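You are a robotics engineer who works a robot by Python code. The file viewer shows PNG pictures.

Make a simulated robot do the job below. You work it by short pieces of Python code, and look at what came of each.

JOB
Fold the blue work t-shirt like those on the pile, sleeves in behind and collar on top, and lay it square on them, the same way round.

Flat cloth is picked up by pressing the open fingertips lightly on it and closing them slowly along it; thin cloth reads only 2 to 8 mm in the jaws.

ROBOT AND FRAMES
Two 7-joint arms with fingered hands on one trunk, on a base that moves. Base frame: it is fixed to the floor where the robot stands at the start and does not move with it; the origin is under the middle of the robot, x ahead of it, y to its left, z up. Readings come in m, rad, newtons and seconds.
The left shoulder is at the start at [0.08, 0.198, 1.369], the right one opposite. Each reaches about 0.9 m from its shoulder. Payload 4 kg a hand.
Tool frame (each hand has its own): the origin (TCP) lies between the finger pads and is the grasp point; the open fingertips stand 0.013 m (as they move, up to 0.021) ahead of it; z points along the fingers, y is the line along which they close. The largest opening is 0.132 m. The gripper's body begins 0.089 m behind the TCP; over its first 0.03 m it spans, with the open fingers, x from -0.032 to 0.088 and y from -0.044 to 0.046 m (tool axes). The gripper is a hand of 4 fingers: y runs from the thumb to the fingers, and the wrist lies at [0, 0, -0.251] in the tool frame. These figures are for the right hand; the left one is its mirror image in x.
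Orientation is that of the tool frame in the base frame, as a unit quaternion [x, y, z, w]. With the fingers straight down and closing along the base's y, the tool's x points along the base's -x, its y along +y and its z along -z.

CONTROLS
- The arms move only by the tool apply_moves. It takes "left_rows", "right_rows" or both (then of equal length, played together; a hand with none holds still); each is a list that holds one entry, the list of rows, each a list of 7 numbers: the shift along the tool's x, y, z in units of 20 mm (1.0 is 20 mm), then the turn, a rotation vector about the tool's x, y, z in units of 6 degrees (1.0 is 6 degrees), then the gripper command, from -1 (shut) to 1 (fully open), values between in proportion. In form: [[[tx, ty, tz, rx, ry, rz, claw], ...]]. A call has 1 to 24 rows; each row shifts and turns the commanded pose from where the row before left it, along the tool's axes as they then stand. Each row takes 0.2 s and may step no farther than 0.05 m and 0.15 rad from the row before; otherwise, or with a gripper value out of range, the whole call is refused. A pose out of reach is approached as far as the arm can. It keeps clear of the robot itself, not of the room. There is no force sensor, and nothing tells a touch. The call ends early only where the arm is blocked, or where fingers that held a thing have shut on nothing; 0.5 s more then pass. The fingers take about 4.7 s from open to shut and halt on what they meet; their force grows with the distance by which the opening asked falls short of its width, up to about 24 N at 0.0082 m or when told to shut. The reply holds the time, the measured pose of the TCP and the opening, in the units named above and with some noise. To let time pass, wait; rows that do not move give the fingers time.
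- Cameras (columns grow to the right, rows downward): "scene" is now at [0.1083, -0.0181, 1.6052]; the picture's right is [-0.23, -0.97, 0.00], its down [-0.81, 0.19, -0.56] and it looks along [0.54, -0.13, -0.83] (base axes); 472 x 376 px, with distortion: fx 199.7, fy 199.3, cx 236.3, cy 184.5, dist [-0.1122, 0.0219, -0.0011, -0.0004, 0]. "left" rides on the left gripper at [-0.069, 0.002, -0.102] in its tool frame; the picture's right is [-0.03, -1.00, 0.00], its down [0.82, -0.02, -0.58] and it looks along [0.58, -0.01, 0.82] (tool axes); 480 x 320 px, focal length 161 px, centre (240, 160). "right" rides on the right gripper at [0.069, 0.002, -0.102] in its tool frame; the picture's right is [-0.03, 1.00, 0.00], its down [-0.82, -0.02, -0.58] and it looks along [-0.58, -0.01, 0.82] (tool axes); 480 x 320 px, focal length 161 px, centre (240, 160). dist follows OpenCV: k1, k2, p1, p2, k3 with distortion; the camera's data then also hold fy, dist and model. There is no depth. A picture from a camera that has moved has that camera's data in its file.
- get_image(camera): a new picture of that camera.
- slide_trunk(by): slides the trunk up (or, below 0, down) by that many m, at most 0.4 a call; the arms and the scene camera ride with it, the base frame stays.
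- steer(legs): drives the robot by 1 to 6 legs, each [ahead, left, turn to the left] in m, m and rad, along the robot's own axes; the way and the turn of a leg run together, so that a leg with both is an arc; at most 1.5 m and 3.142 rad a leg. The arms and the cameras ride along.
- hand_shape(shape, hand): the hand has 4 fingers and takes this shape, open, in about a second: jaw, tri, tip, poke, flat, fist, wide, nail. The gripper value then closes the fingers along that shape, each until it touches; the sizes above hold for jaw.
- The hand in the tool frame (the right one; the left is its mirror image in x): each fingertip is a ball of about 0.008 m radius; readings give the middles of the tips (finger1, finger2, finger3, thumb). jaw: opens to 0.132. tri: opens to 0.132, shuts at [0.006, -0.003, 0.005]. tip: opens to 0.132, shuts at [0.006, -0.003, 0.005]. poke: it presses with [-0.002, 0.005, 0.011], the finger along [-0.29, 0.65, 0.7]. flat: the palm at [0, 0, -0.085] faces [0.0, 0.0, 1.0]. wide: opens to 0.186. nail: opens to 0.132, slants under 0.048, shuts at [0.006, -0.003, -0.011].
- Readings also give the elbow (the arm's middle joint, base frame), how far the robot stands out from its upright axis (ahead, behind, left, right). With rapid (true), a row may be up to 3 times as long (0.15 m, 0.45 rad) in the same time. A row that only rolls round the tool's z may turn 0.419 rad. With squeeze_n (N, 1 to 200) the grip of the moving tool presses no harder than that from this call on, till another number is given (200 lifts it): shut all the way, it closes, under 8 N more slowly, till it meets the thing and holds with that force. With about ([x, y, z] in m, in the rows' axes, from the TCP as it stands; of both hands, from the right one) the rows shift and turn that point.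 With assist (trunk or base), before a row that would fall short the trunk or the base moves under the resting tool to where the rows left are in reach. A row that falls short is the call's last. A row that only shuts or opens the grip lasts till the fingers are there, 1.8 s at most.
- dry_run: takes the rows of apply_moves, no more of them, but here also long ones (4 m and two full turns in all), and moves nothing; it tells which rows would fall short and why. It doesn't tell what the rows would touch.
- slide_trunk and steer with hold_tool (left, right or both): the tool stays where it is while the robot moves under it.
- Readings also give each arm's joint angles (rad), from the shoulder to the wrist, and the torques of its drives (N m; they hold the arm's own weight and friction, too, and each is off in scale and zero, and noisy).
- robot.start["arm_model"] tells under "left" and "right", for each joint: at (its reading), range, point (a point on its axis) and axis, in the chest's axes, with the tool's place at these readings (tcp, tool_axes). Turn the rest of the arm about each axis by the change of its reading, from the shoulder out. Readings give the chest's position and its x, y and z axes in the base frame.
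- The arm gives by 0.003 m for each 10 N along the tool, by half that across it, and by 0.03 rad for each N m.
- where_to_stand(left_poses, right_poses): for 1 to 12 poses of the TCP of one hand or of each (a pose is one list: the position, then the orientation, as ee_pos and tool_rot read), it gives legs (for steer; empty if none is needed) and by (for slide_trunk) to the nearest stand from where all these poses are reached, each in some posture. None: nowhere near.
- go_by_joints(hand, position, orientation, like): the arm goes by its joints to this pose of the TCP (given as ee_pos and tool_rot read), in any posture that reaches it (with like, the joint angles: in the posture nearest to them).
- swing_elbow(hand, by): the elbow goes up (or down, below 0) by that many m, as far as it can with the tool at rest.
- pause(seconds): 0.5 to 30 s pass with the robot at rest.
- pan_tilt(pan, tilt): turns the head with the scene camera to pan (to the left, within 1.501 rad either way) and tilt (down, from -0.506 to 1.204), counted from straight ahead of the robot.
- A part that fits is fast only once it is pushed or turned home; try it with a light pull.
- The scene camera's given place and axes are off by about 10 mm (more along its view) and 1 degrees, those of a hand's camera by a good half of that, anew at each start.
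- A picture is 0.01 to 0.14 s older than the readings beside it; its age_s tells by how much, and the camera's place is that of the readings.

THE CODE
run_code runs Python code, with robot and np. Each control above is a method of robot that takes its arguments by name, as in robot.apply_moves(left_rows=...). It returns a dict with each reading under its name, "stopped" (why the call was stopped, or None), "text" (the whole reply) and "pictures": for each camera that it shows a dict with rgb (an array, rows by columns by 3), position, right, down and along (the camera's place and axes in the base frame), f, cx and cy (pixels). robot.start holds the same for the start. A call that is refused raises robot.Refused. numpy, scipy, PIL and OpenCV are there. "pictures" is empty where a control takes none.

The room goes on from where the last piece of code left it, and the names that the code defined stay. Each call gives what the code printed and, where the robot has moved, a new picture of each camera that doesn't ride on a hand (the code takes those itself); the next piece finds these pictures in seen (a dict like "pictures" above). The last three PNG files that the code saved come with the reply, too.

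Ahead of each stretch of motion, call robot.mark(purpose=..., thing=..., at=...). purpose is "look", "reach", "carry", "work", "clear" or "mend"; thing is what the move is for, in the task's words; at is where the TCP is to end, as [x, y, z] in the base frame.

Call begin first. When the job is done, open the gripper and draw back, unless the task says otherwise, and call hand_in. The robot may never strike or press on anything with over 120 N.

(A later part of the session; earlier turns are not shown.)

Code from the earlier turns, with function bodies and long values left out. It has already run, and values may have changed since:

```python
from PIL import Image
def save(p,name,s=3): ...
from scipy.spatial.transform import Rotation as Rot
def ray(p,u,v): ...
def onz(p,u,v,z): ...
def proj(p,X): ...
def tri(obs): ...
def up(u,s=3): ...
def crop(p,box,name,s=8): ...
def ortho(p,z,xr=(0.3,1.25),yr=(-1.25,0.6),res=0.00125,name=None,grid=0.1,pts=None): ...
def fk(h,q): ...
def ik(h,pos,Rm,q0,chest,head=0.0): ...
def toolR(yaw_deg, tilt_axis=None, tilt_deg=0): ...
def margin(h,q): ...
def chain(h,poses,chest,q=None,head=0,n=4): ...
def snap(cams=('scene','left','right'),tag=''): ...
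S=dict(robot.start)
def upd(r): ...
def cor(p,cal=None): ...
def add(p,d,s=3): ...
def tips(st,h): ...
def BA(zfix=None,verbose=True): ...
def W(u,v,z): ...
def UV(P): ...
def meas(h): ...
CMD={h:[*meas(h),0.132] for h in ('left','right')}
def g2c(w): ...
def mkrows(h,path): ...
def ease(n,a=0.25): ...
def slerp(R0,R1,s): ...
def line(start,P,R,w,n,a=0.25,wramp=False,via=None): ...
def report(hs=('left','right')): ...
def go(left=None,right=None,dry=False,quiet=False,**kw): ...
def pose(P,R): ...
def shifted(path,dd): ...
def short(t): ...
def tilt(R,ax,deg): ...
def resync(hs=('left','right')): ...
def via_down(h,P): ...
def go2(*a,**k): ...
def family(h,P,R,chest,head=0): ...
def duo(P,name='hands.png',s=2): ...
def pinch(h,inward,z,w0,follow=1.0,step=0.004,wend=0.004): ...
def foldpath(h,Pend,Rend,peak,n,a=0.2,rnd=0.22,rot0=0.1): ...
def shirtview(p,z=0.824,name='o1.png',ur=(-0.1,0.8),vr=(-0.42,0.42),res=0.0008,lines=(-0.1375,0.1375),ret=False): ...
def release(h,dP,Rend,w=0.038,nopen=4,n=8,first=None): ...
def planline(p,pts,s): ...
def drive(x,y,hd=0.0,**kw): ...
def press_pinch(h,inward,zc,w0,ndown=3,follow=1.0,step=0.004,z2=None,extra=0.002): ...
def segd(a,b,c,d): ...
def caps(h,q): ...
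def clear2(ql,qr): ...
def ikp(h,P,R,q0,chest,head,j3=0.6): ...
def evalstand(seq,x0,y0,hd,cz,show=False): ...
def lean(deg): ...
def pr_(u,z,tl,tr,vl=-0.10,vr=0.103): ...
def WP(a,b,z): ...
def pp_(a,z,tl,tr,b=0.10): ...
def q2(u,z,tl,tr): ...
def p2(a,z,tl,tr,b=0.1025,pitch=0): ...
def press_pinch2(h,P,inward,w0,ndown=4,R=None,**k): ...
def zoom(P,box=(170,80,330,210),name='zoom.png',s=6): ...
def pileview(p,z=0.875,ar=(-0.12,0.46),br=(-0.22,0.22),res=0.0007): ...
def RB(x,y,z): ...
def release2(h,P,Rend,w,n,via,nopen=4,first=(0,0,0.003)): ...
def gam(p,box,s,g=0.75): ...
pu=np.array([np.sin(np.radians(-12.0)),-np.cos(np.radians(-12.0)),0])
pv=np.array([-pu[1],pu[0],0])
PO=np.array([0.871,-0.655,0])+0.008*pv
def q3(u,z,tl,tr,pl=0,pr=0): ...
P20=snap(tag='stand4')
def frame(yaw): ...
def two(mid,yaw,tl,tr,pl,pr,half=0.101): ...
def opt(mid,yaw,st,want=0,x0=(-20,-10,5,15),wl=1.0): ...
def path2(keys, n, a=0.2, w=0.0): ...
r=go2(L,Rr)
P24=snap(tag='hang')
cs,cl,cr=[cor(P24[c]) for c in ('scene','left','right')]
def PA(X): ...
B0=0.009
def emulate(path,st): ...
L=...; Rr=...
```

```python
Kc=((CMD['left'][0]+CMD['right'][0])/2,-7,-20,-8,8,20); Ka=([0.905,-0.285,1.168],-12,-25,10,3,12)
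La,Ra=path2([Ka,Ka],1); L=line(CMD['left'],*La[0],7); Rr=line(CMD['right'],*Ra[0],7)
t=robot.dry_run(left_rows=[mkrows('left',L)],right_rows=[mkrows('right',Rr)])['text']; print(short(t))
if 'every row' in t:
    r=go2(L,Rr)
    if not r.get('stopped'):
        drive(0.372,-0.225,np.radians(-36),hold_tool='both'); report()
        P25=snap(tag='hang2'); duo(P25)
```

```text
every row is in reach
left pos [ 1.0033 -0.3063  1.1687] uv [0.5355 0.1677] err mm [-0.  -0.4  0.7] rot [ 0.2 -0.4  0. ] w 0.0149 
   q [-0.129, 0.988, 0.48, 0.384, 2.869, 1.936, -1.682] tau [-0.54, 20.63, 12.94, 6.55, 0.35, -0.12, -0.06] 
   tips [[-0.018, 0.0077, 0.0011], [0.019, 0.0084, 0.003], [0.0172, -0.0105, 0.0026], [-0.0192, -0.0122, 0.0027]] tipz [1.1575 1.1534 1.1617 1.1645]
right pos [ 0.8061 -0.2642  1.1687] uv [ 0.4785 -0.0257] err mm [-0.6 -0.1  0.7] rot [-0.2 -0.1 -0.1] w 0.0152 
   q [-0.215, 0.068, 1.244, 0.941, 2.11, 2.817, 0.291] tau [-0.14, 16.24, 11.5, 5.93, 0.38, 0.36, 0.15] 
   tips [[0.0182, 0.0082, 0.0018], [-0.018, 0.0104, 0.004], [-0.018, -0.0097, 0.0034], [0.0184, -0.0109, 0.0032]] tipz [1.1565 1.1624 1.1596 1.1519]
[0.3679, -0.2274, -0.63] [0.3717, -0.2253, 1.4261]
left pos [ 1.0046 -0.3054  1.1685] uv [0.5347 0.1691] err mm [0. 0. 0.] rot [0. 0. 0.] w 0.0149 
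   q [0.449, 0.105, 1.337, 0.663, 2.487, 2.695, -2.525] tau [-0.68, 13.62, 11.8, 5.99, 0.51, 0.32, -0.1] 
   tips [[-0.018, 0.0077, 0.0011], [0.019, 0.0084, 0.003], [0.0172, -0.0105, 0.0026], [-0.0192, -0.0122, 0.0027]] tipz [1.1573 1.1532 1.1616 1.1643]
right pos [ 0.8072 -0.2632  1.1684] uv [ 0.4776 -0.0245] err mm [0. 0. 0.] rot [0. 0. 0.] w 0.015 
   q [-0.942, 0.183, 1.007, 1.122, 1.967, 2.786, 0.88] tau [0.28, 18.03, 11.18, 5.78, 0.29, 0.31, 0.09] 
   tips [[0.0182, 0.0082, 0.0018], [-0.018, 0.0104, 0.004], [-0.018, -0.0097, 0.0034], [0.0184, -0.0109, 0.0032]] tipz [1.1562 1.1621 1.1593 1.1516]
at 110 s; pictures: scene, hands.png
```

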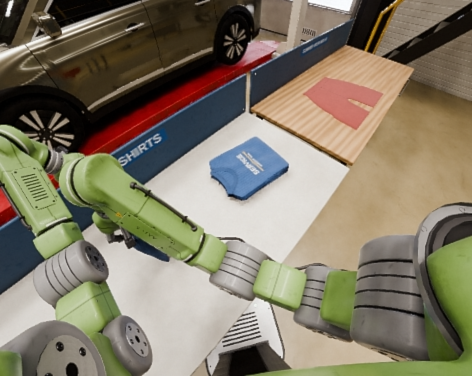

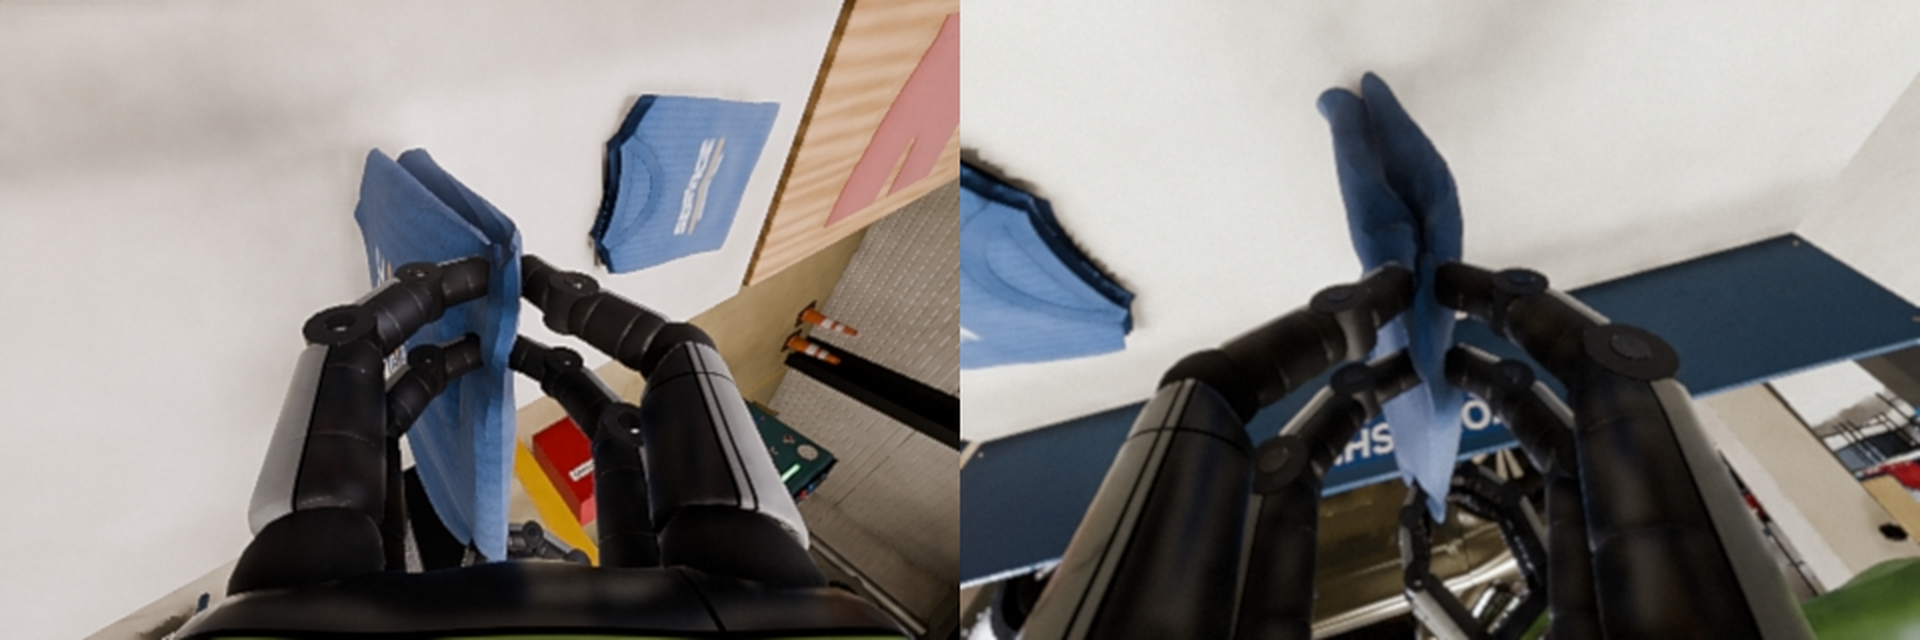

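```python
def mid(): return (meas('left')[0]+meas('right')[0])/2
def ride(a,b=B0):
    d=WP(a,b,0)-mid(); bx,by,bh=S['robot x, y, heading']; drive(bx+d[0],by+d[1],bh); print('mid',PA(mid()),PA(meas('left')[0]),PA(meas('right')[0]))
ride(-0.085)
P26=snap(tag='edge'); duo(P26); save(P26['scene'],'scene.png',2)
```

```text
[0.3655, -0.5188, -0.631] [0.3684, -0.5208, 1.4261]
mid [-0.0798  0.0073  1.1685] [-0.0796  0.1082  1.1685] [-0.08   -0.0936  1.1685]
at 115 s; pictures: scene, hands.png, scene.png
```

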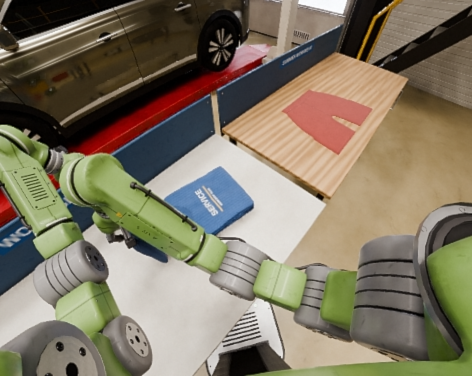

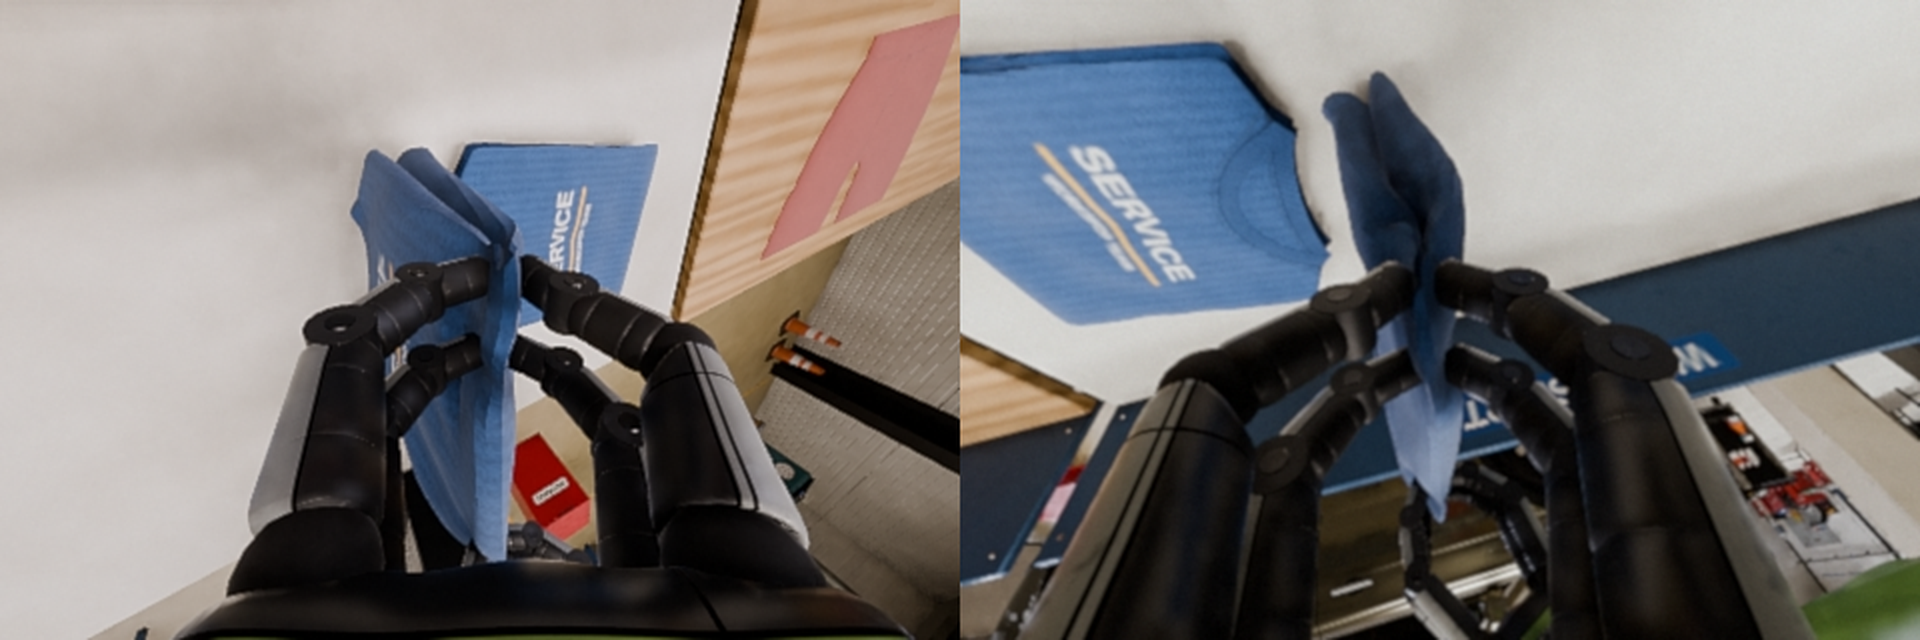

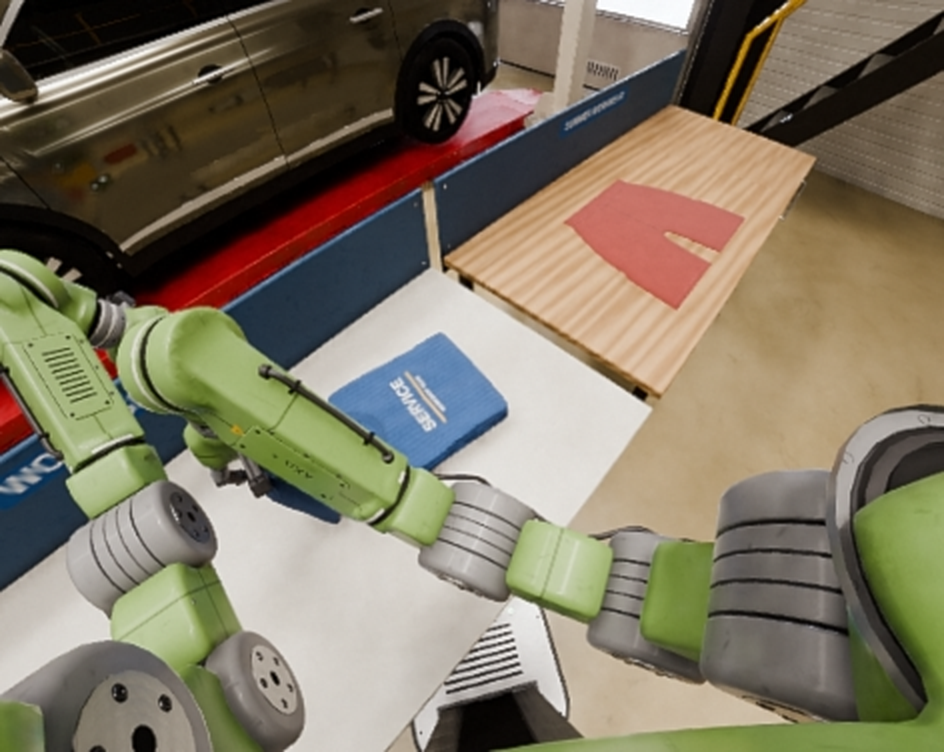

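```python
cs,cl,cr=[cor(P26[c]) for c in ('scene','left','right')]
for n,p,u,v,z in [('my far sh',cl,373,149,0.858),('my far hem',cl,415,148,0.862),('my far neck',cl,351,211,0.832),('my near sh',cr,418,72,0.858),('my near hem',cr,375,93,0.862),('pile far sh',cl,470,144,0.862),('pile far fold',cl,657,145,0.868),('pile near sh',cr,262,58,0.86),('pile near neck',cr,333,130,0.86),('pile far neck',cr,369,255,0.86)]:
    print(n,PA(onz(p,up(u,2),up(v,2),z)))
X,e=tri([(cs,up(338,2),up(521,2)),(cr,up(418,2),up(72,2))]); print(PA(X),e)
Image.fromarray(np.hstack([pileview(P26['left'],0.865,ar=(-0.15,0.42)),pileview(P26['right'],0.865,ar=(-0.15,0.42))])).save('o2.png')
```

```text
my far sh [-0.07   0.15   0.858]
my far hem [-0.0244  0.1499  0.862 ]
my far neck [-0.1036  0.0827  0.832 ]
my near sh [-0.083  -0.1143  0.858 ]
my near hem [-0.0401 -0.1     0.862 ]
pile far sh [0.0435 0.1521 0.862 ]
pile far fold [0.3602 0.1427 0.868 ]
pile near sh [ 0.0485 -0.1278  0.86  ]
pile near neck [ 0.0083 -0.07    0.86  ]
pile far neck [0.0103 0.083  0.86  ]
[-0.0788 -0.1082  0.8362] [0.0053, 0.0053]
at 115 s; pictures: o2.png
```

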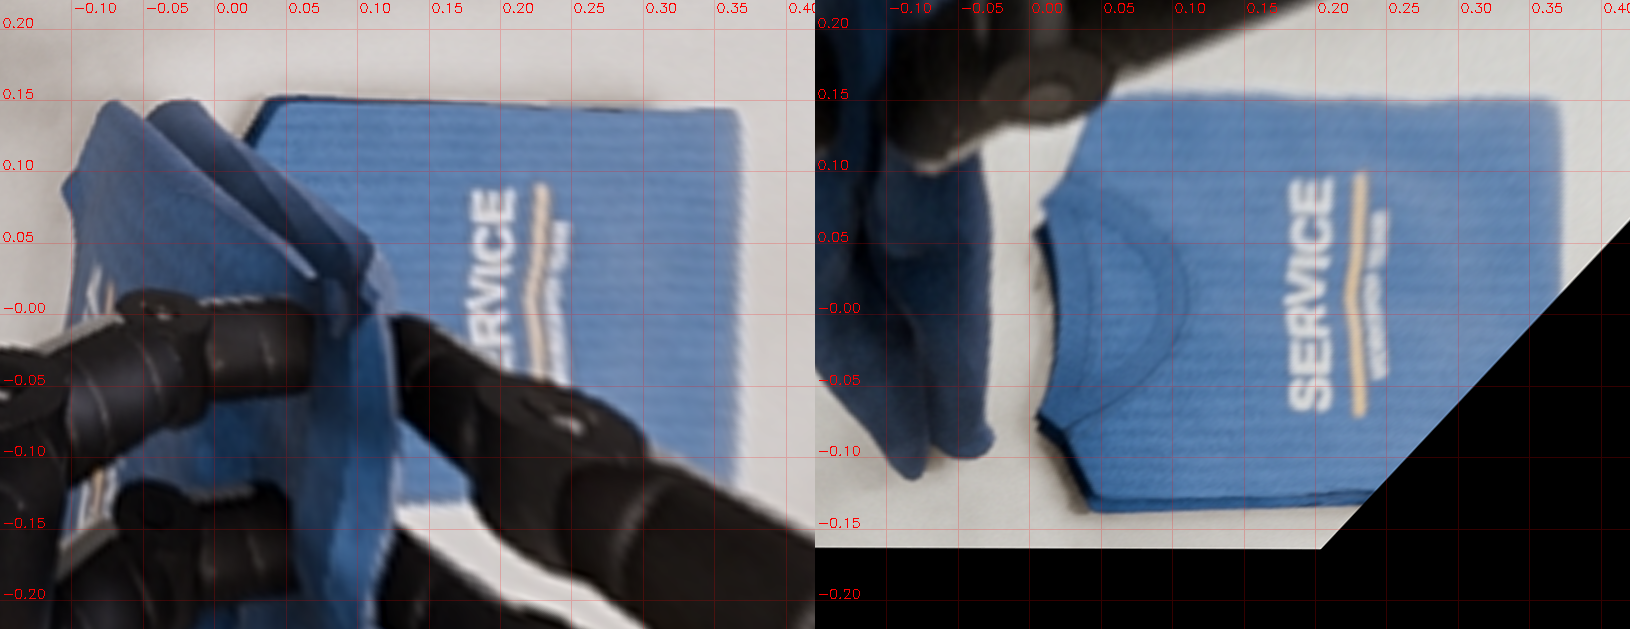

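```python
ride(0.052,0.005)
P27=snap(tag='trail'); duo(P27); save(P27['scene'],'scene.png',2)
```

```text
[0.3353, -0.6474, -0.636] [0.338, -0.6525, 1.4261]
mid [0.0553 0.0052 1.1686] [0.0555 0.1061 1.1686] [ 0.055  -0.0957  1.1686]
at 119 s; pictures: scene, hands.png, scene.png
```

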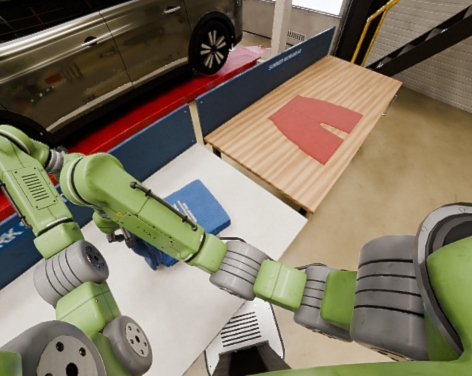

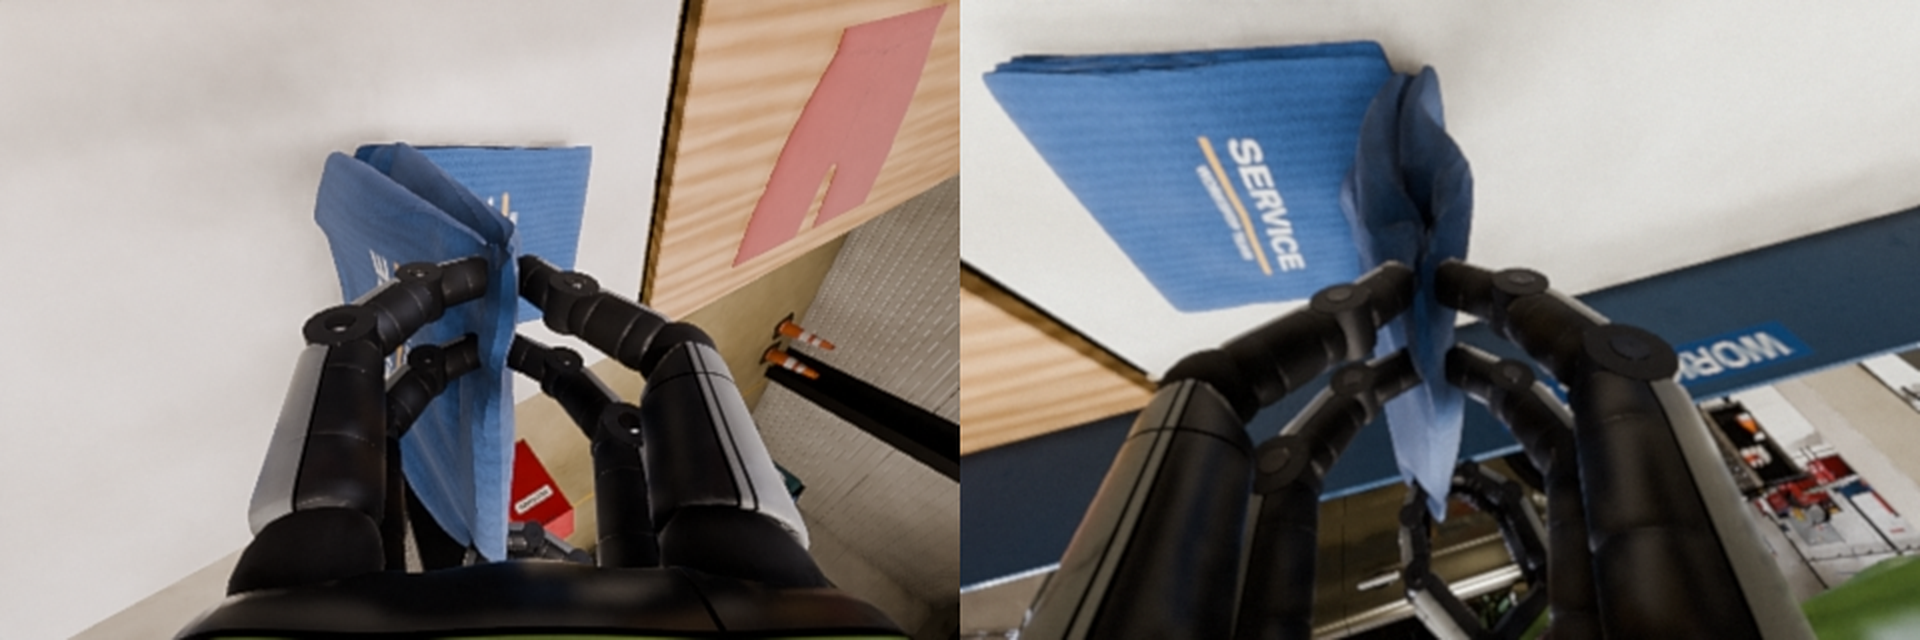

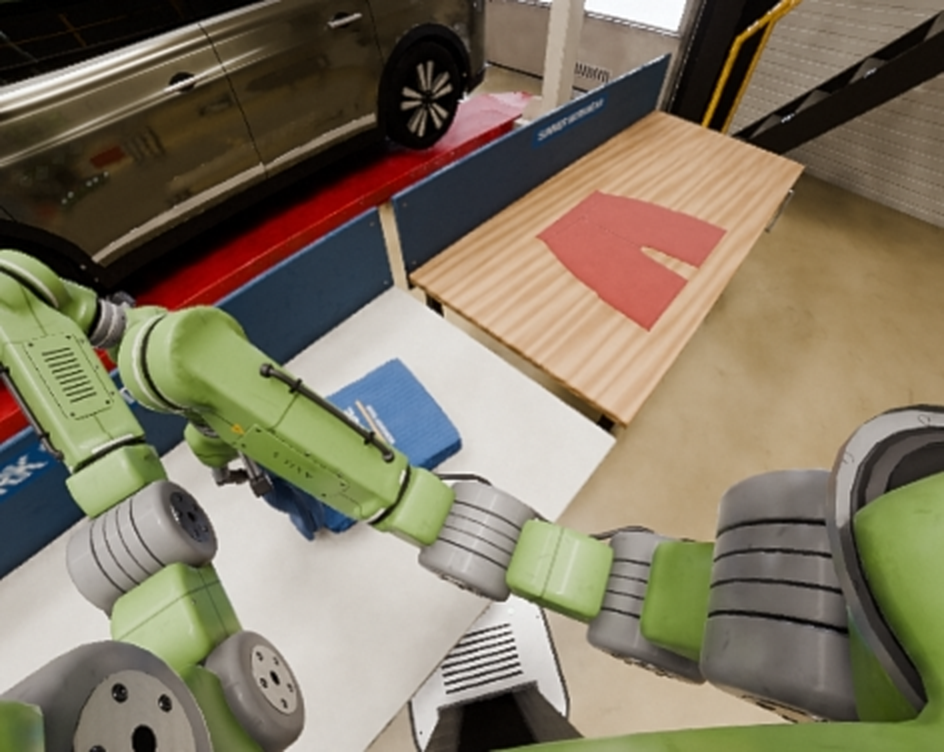

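```python
Ks=(mid(),-12.3,-25,10,3,12); Km=(WP(0.135,0.005,1.125),-12,-19,10,3,9); Ke=(WP(0.225,0.006,1.025),-12,-10,14,4,4)
L,Rr=path2([Ks,Km,Ke],13)
L2,R2=path2([Ke,(WP(0.335,B0,0.905),-12,0,20,6,0)],8)
t=robot.dry_run(left_rows=[mkrows('left',L+L2)],right_rows=[mkrows('right',Rr+R2)])['text']; print(short(t))
t=robot.dry_run(left_rows=[mkrows('left',L)],right_rows=[mkrows('right',Rr)])['text']; print(short(t))
if 'every row' in t:
    go2(L,Rr); P28=snap(tag='lay1'); duo(P28); gam(P28['scene'],(90,150,270,300),7).save('scene.png')
```

```text
left hand would fall short: row 21 (row 21: the arm is stretched; short by 0.006 m and 0.0 rad; no clear posture reaches the last pose from here; it does with the base 0.
every row is in reach
left pos [ 0.9367 -0.8973  1.0262] uv [1.1197 0.0565] err mm [0.5 1.6 1.2] rot [-0.4 -0.1  0.1] w 0.0136 
   q [-0.021, 0.288, 0.782, 0.798, 2.541, 2.129, -1.834] tau [-0.47, 15.21, 12.49, 6.42, 0.12, -0.06, -0.07] 
   tips [[-0.0179, 0.0096, 0.0027], [0.019, 0.0084, 0.003], [0.0172, -0.0105, 0.0026], [-0.0182, -0.011, 0.0039]] tipz [1.0151 1.0124 1.0163 1.0177]
right pos [ 0.7403 -0.856   1.0254] uv [ 1.0636 -0.1362] err mm [0.7 1.1 0.4] rot [-0.2 -0.1  0.3] w 0.015 
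   q [-0.501, -0.007, 0.761, 1.286, 2.395, 2.517, 0.74] tau [0.41, 15.11, 10.8, 5.71, 0.3, 0.48, 0.06] 
   tips [[0.0182, 0.0082, 0.0018], [-0.018, 0.0104, 0.004], [-0.0178, -0.0091, 0.0029], [0.0184, -0.0109, 0.0032]] tipz [1.0163 1.0173 1.0137 1.0104]
at 125 s; pictures: scene, hands.png, scene.png
```

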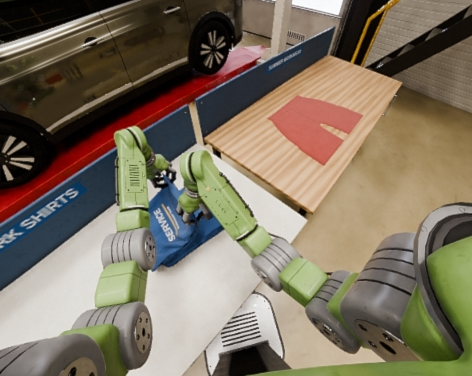

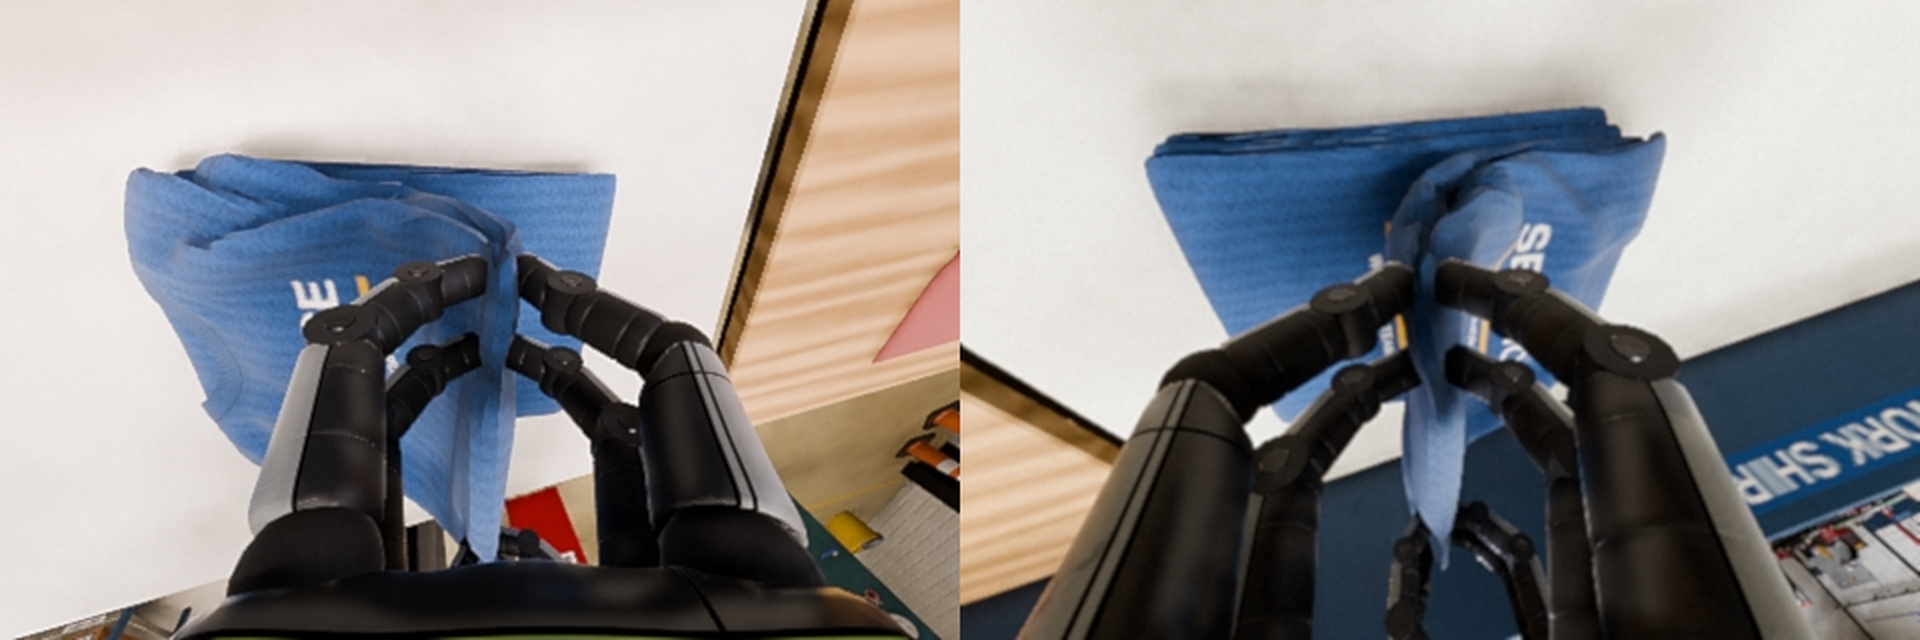

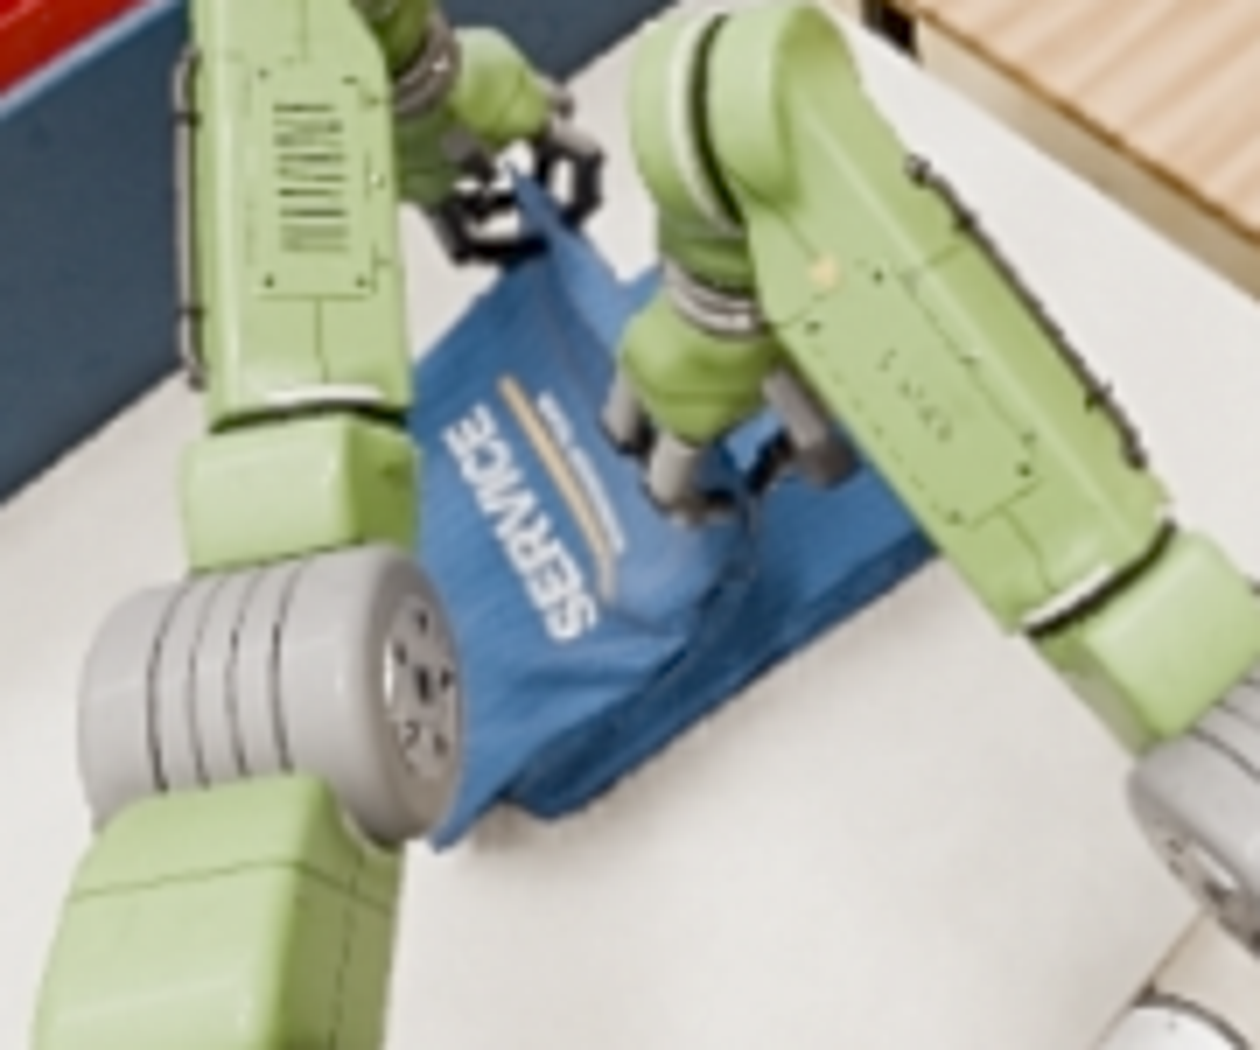

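```python
cs,cl,cr=[cor(P28[c]) for c in ('scene','left','right')]
X,e=tri([(cs,90+437/7-.5,150+848/7-.5),(cr,up(1662-960,2),up(132,2))]); print('near shoulder',PA(X),e)
for z in (0.83,0.85,0.87):
    print(z,'far sh',PA(onz(cl,up(133,2),up(169,2),z)),'near neck',PA(onz(cl,up(202,2),up(403,2),z)),'far hem',PA(onz(cl,up(200,2),up(165,2),z)))
gam(P28['left'],(50,60,320,250),6).save('left.png'); gam(P28['right'],(80,40,370,230),6).save('right.png')
Image.fromarray(np.hstack([pileview(P28['left'],0.865,ar=(-0.15,0.42)),pileview(P28['right'],0.865,ar=(-0.15,0.42))])).save('o2.png')
```

```text
near shoulder [-0.0086 -0.1167  0.8647] [0.0034, 0.0034]
0.83 far sh [-0.0058  0.1439  0.83  ] near neck [-0.0466 -0.0846  0.83  ] far hem [0.0388 0.1466 0.83  ]
0.85 far sh [0.0075 0.1457 0.85  ] near neck [-0.0306 -0.0677  0.85  ] far hem [0.0491 0.1482 0.85  ]
0.87 far sh [0.0207 0.1476 0.87  ] near neck [-0.0146 -0.0508  0.87  ] far hem [0.0595 0.1499 0.87  ]
at 125 s; pictures: left.png, right.png, o2.png
```

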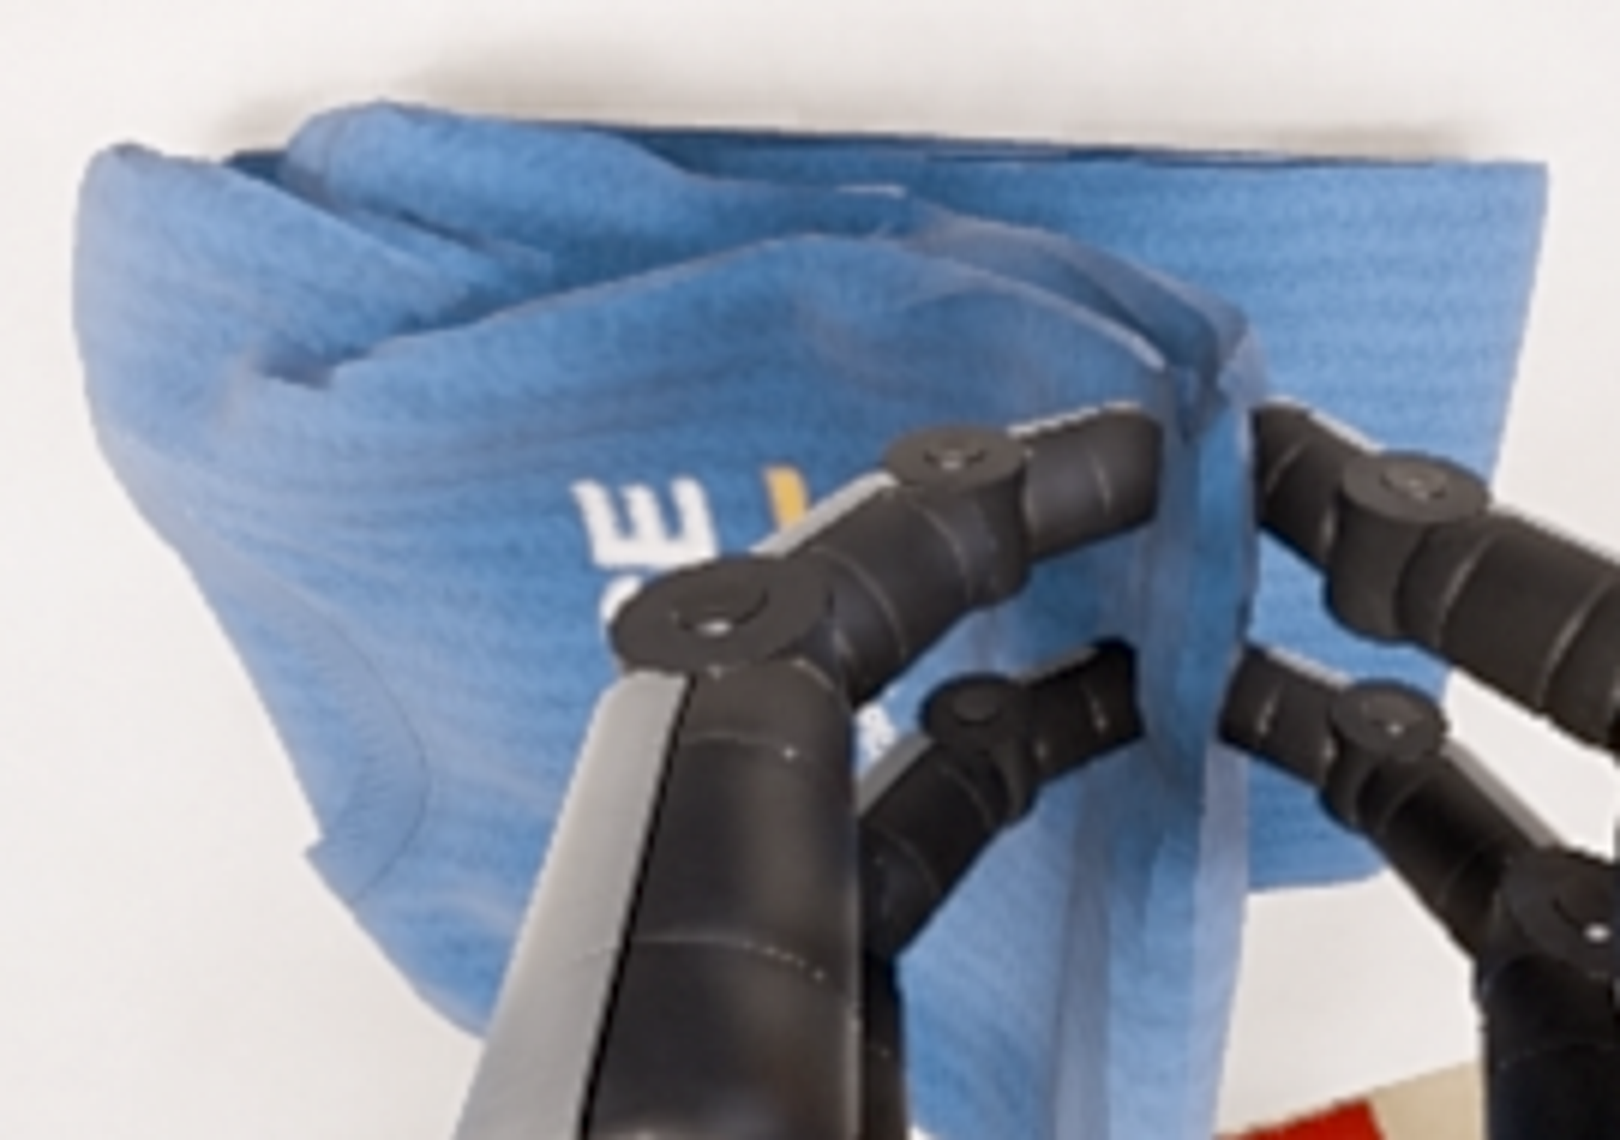

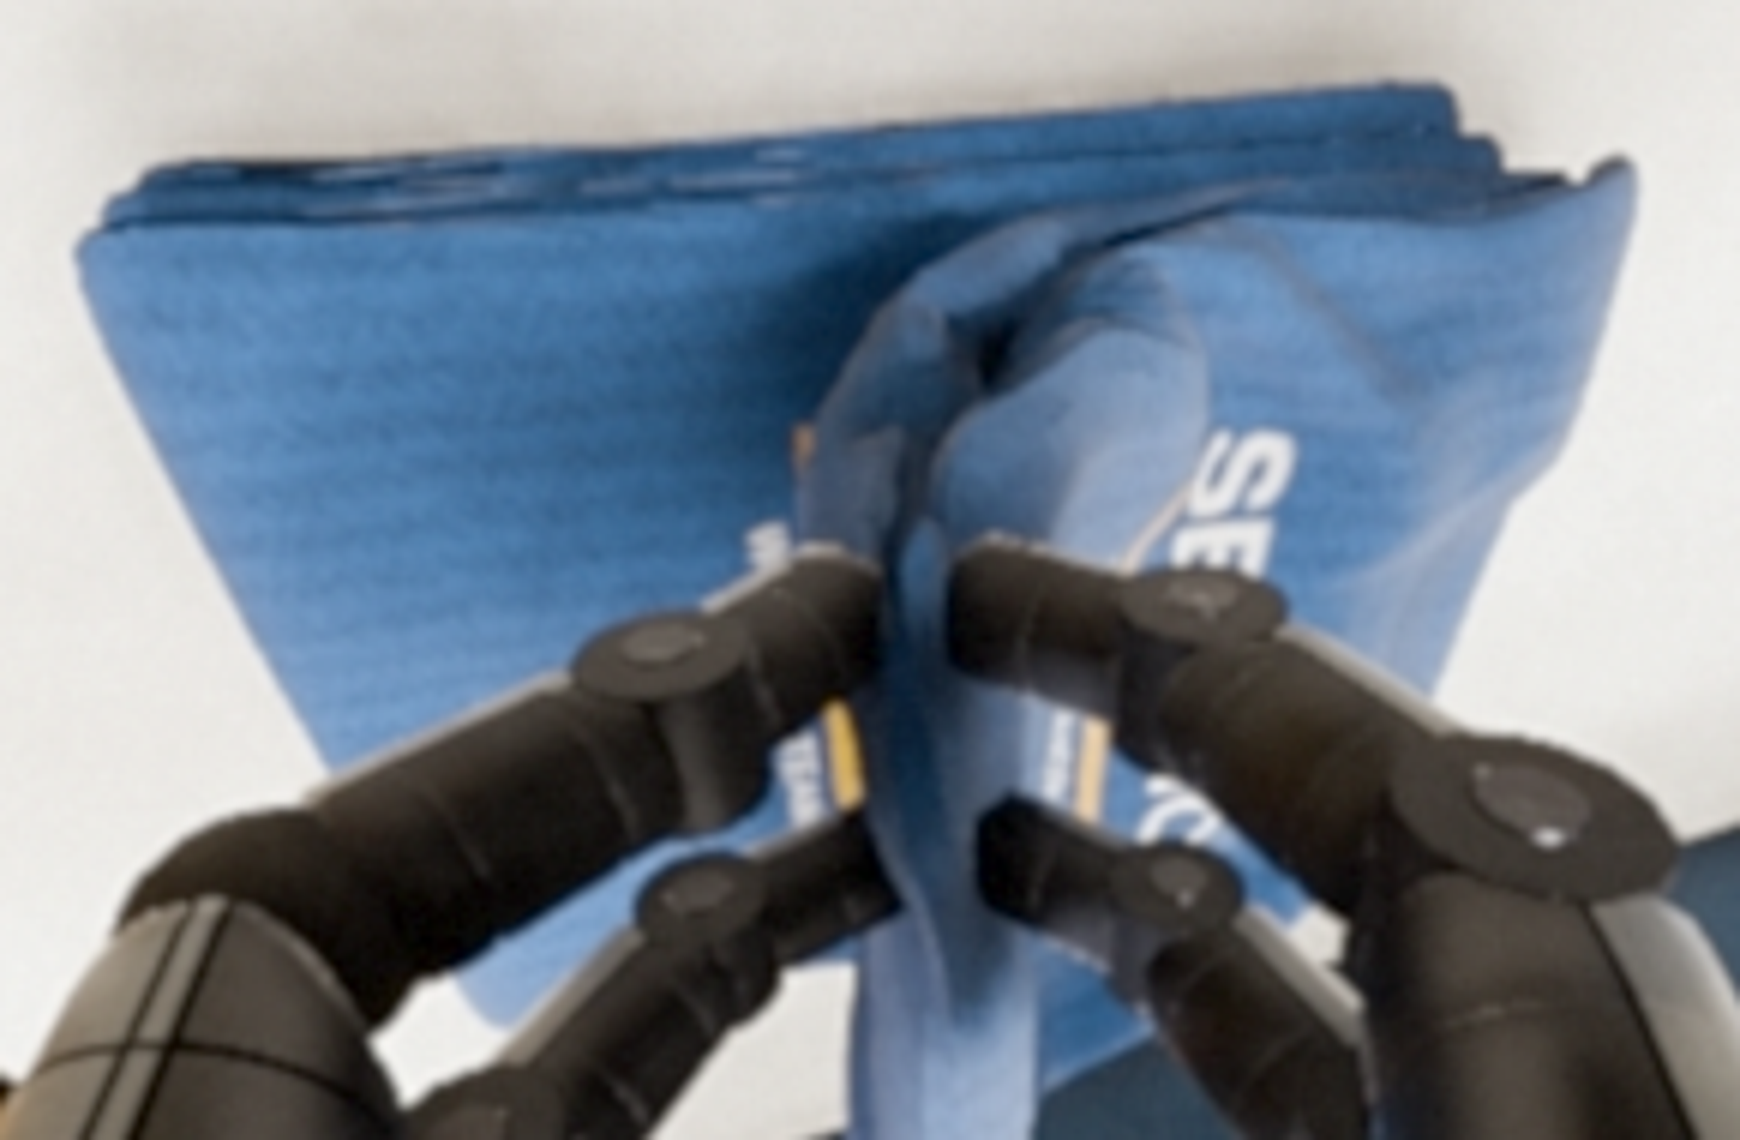

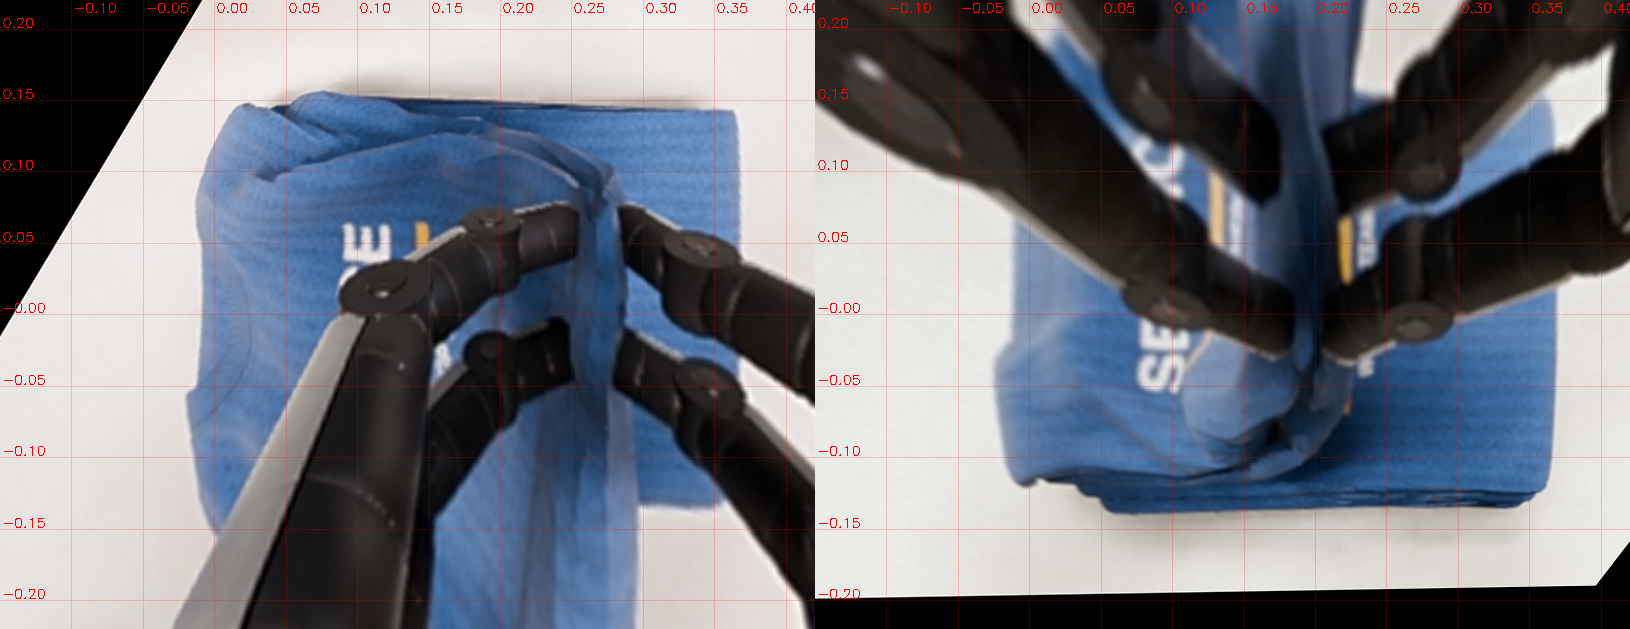

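```python
ride(0.268,0.006)
P29=snap(tag='lay2'); duo(P29); gam(P29['scene'],(90,150,270,300),6).save('scene.png')
Image.fromarray(np.hstack([pileview(P29['left'],0.87,ar=(-0.15,0.42)),pileview(P29['right'],0.87,ar=(-0.15,0.42))])).save('o2.png')
```

```text
[0.325, -0.6882, -0.633] [0.3286, -0.6967, 1.4299]
mid [0.2725 0.0061 1.0248] [0.2725 0.1062 1.0251] [ 0.2724 -0.0939  1.0246]
at 130 s; pictures: scene, hands.png, scene.png, o2.png
```

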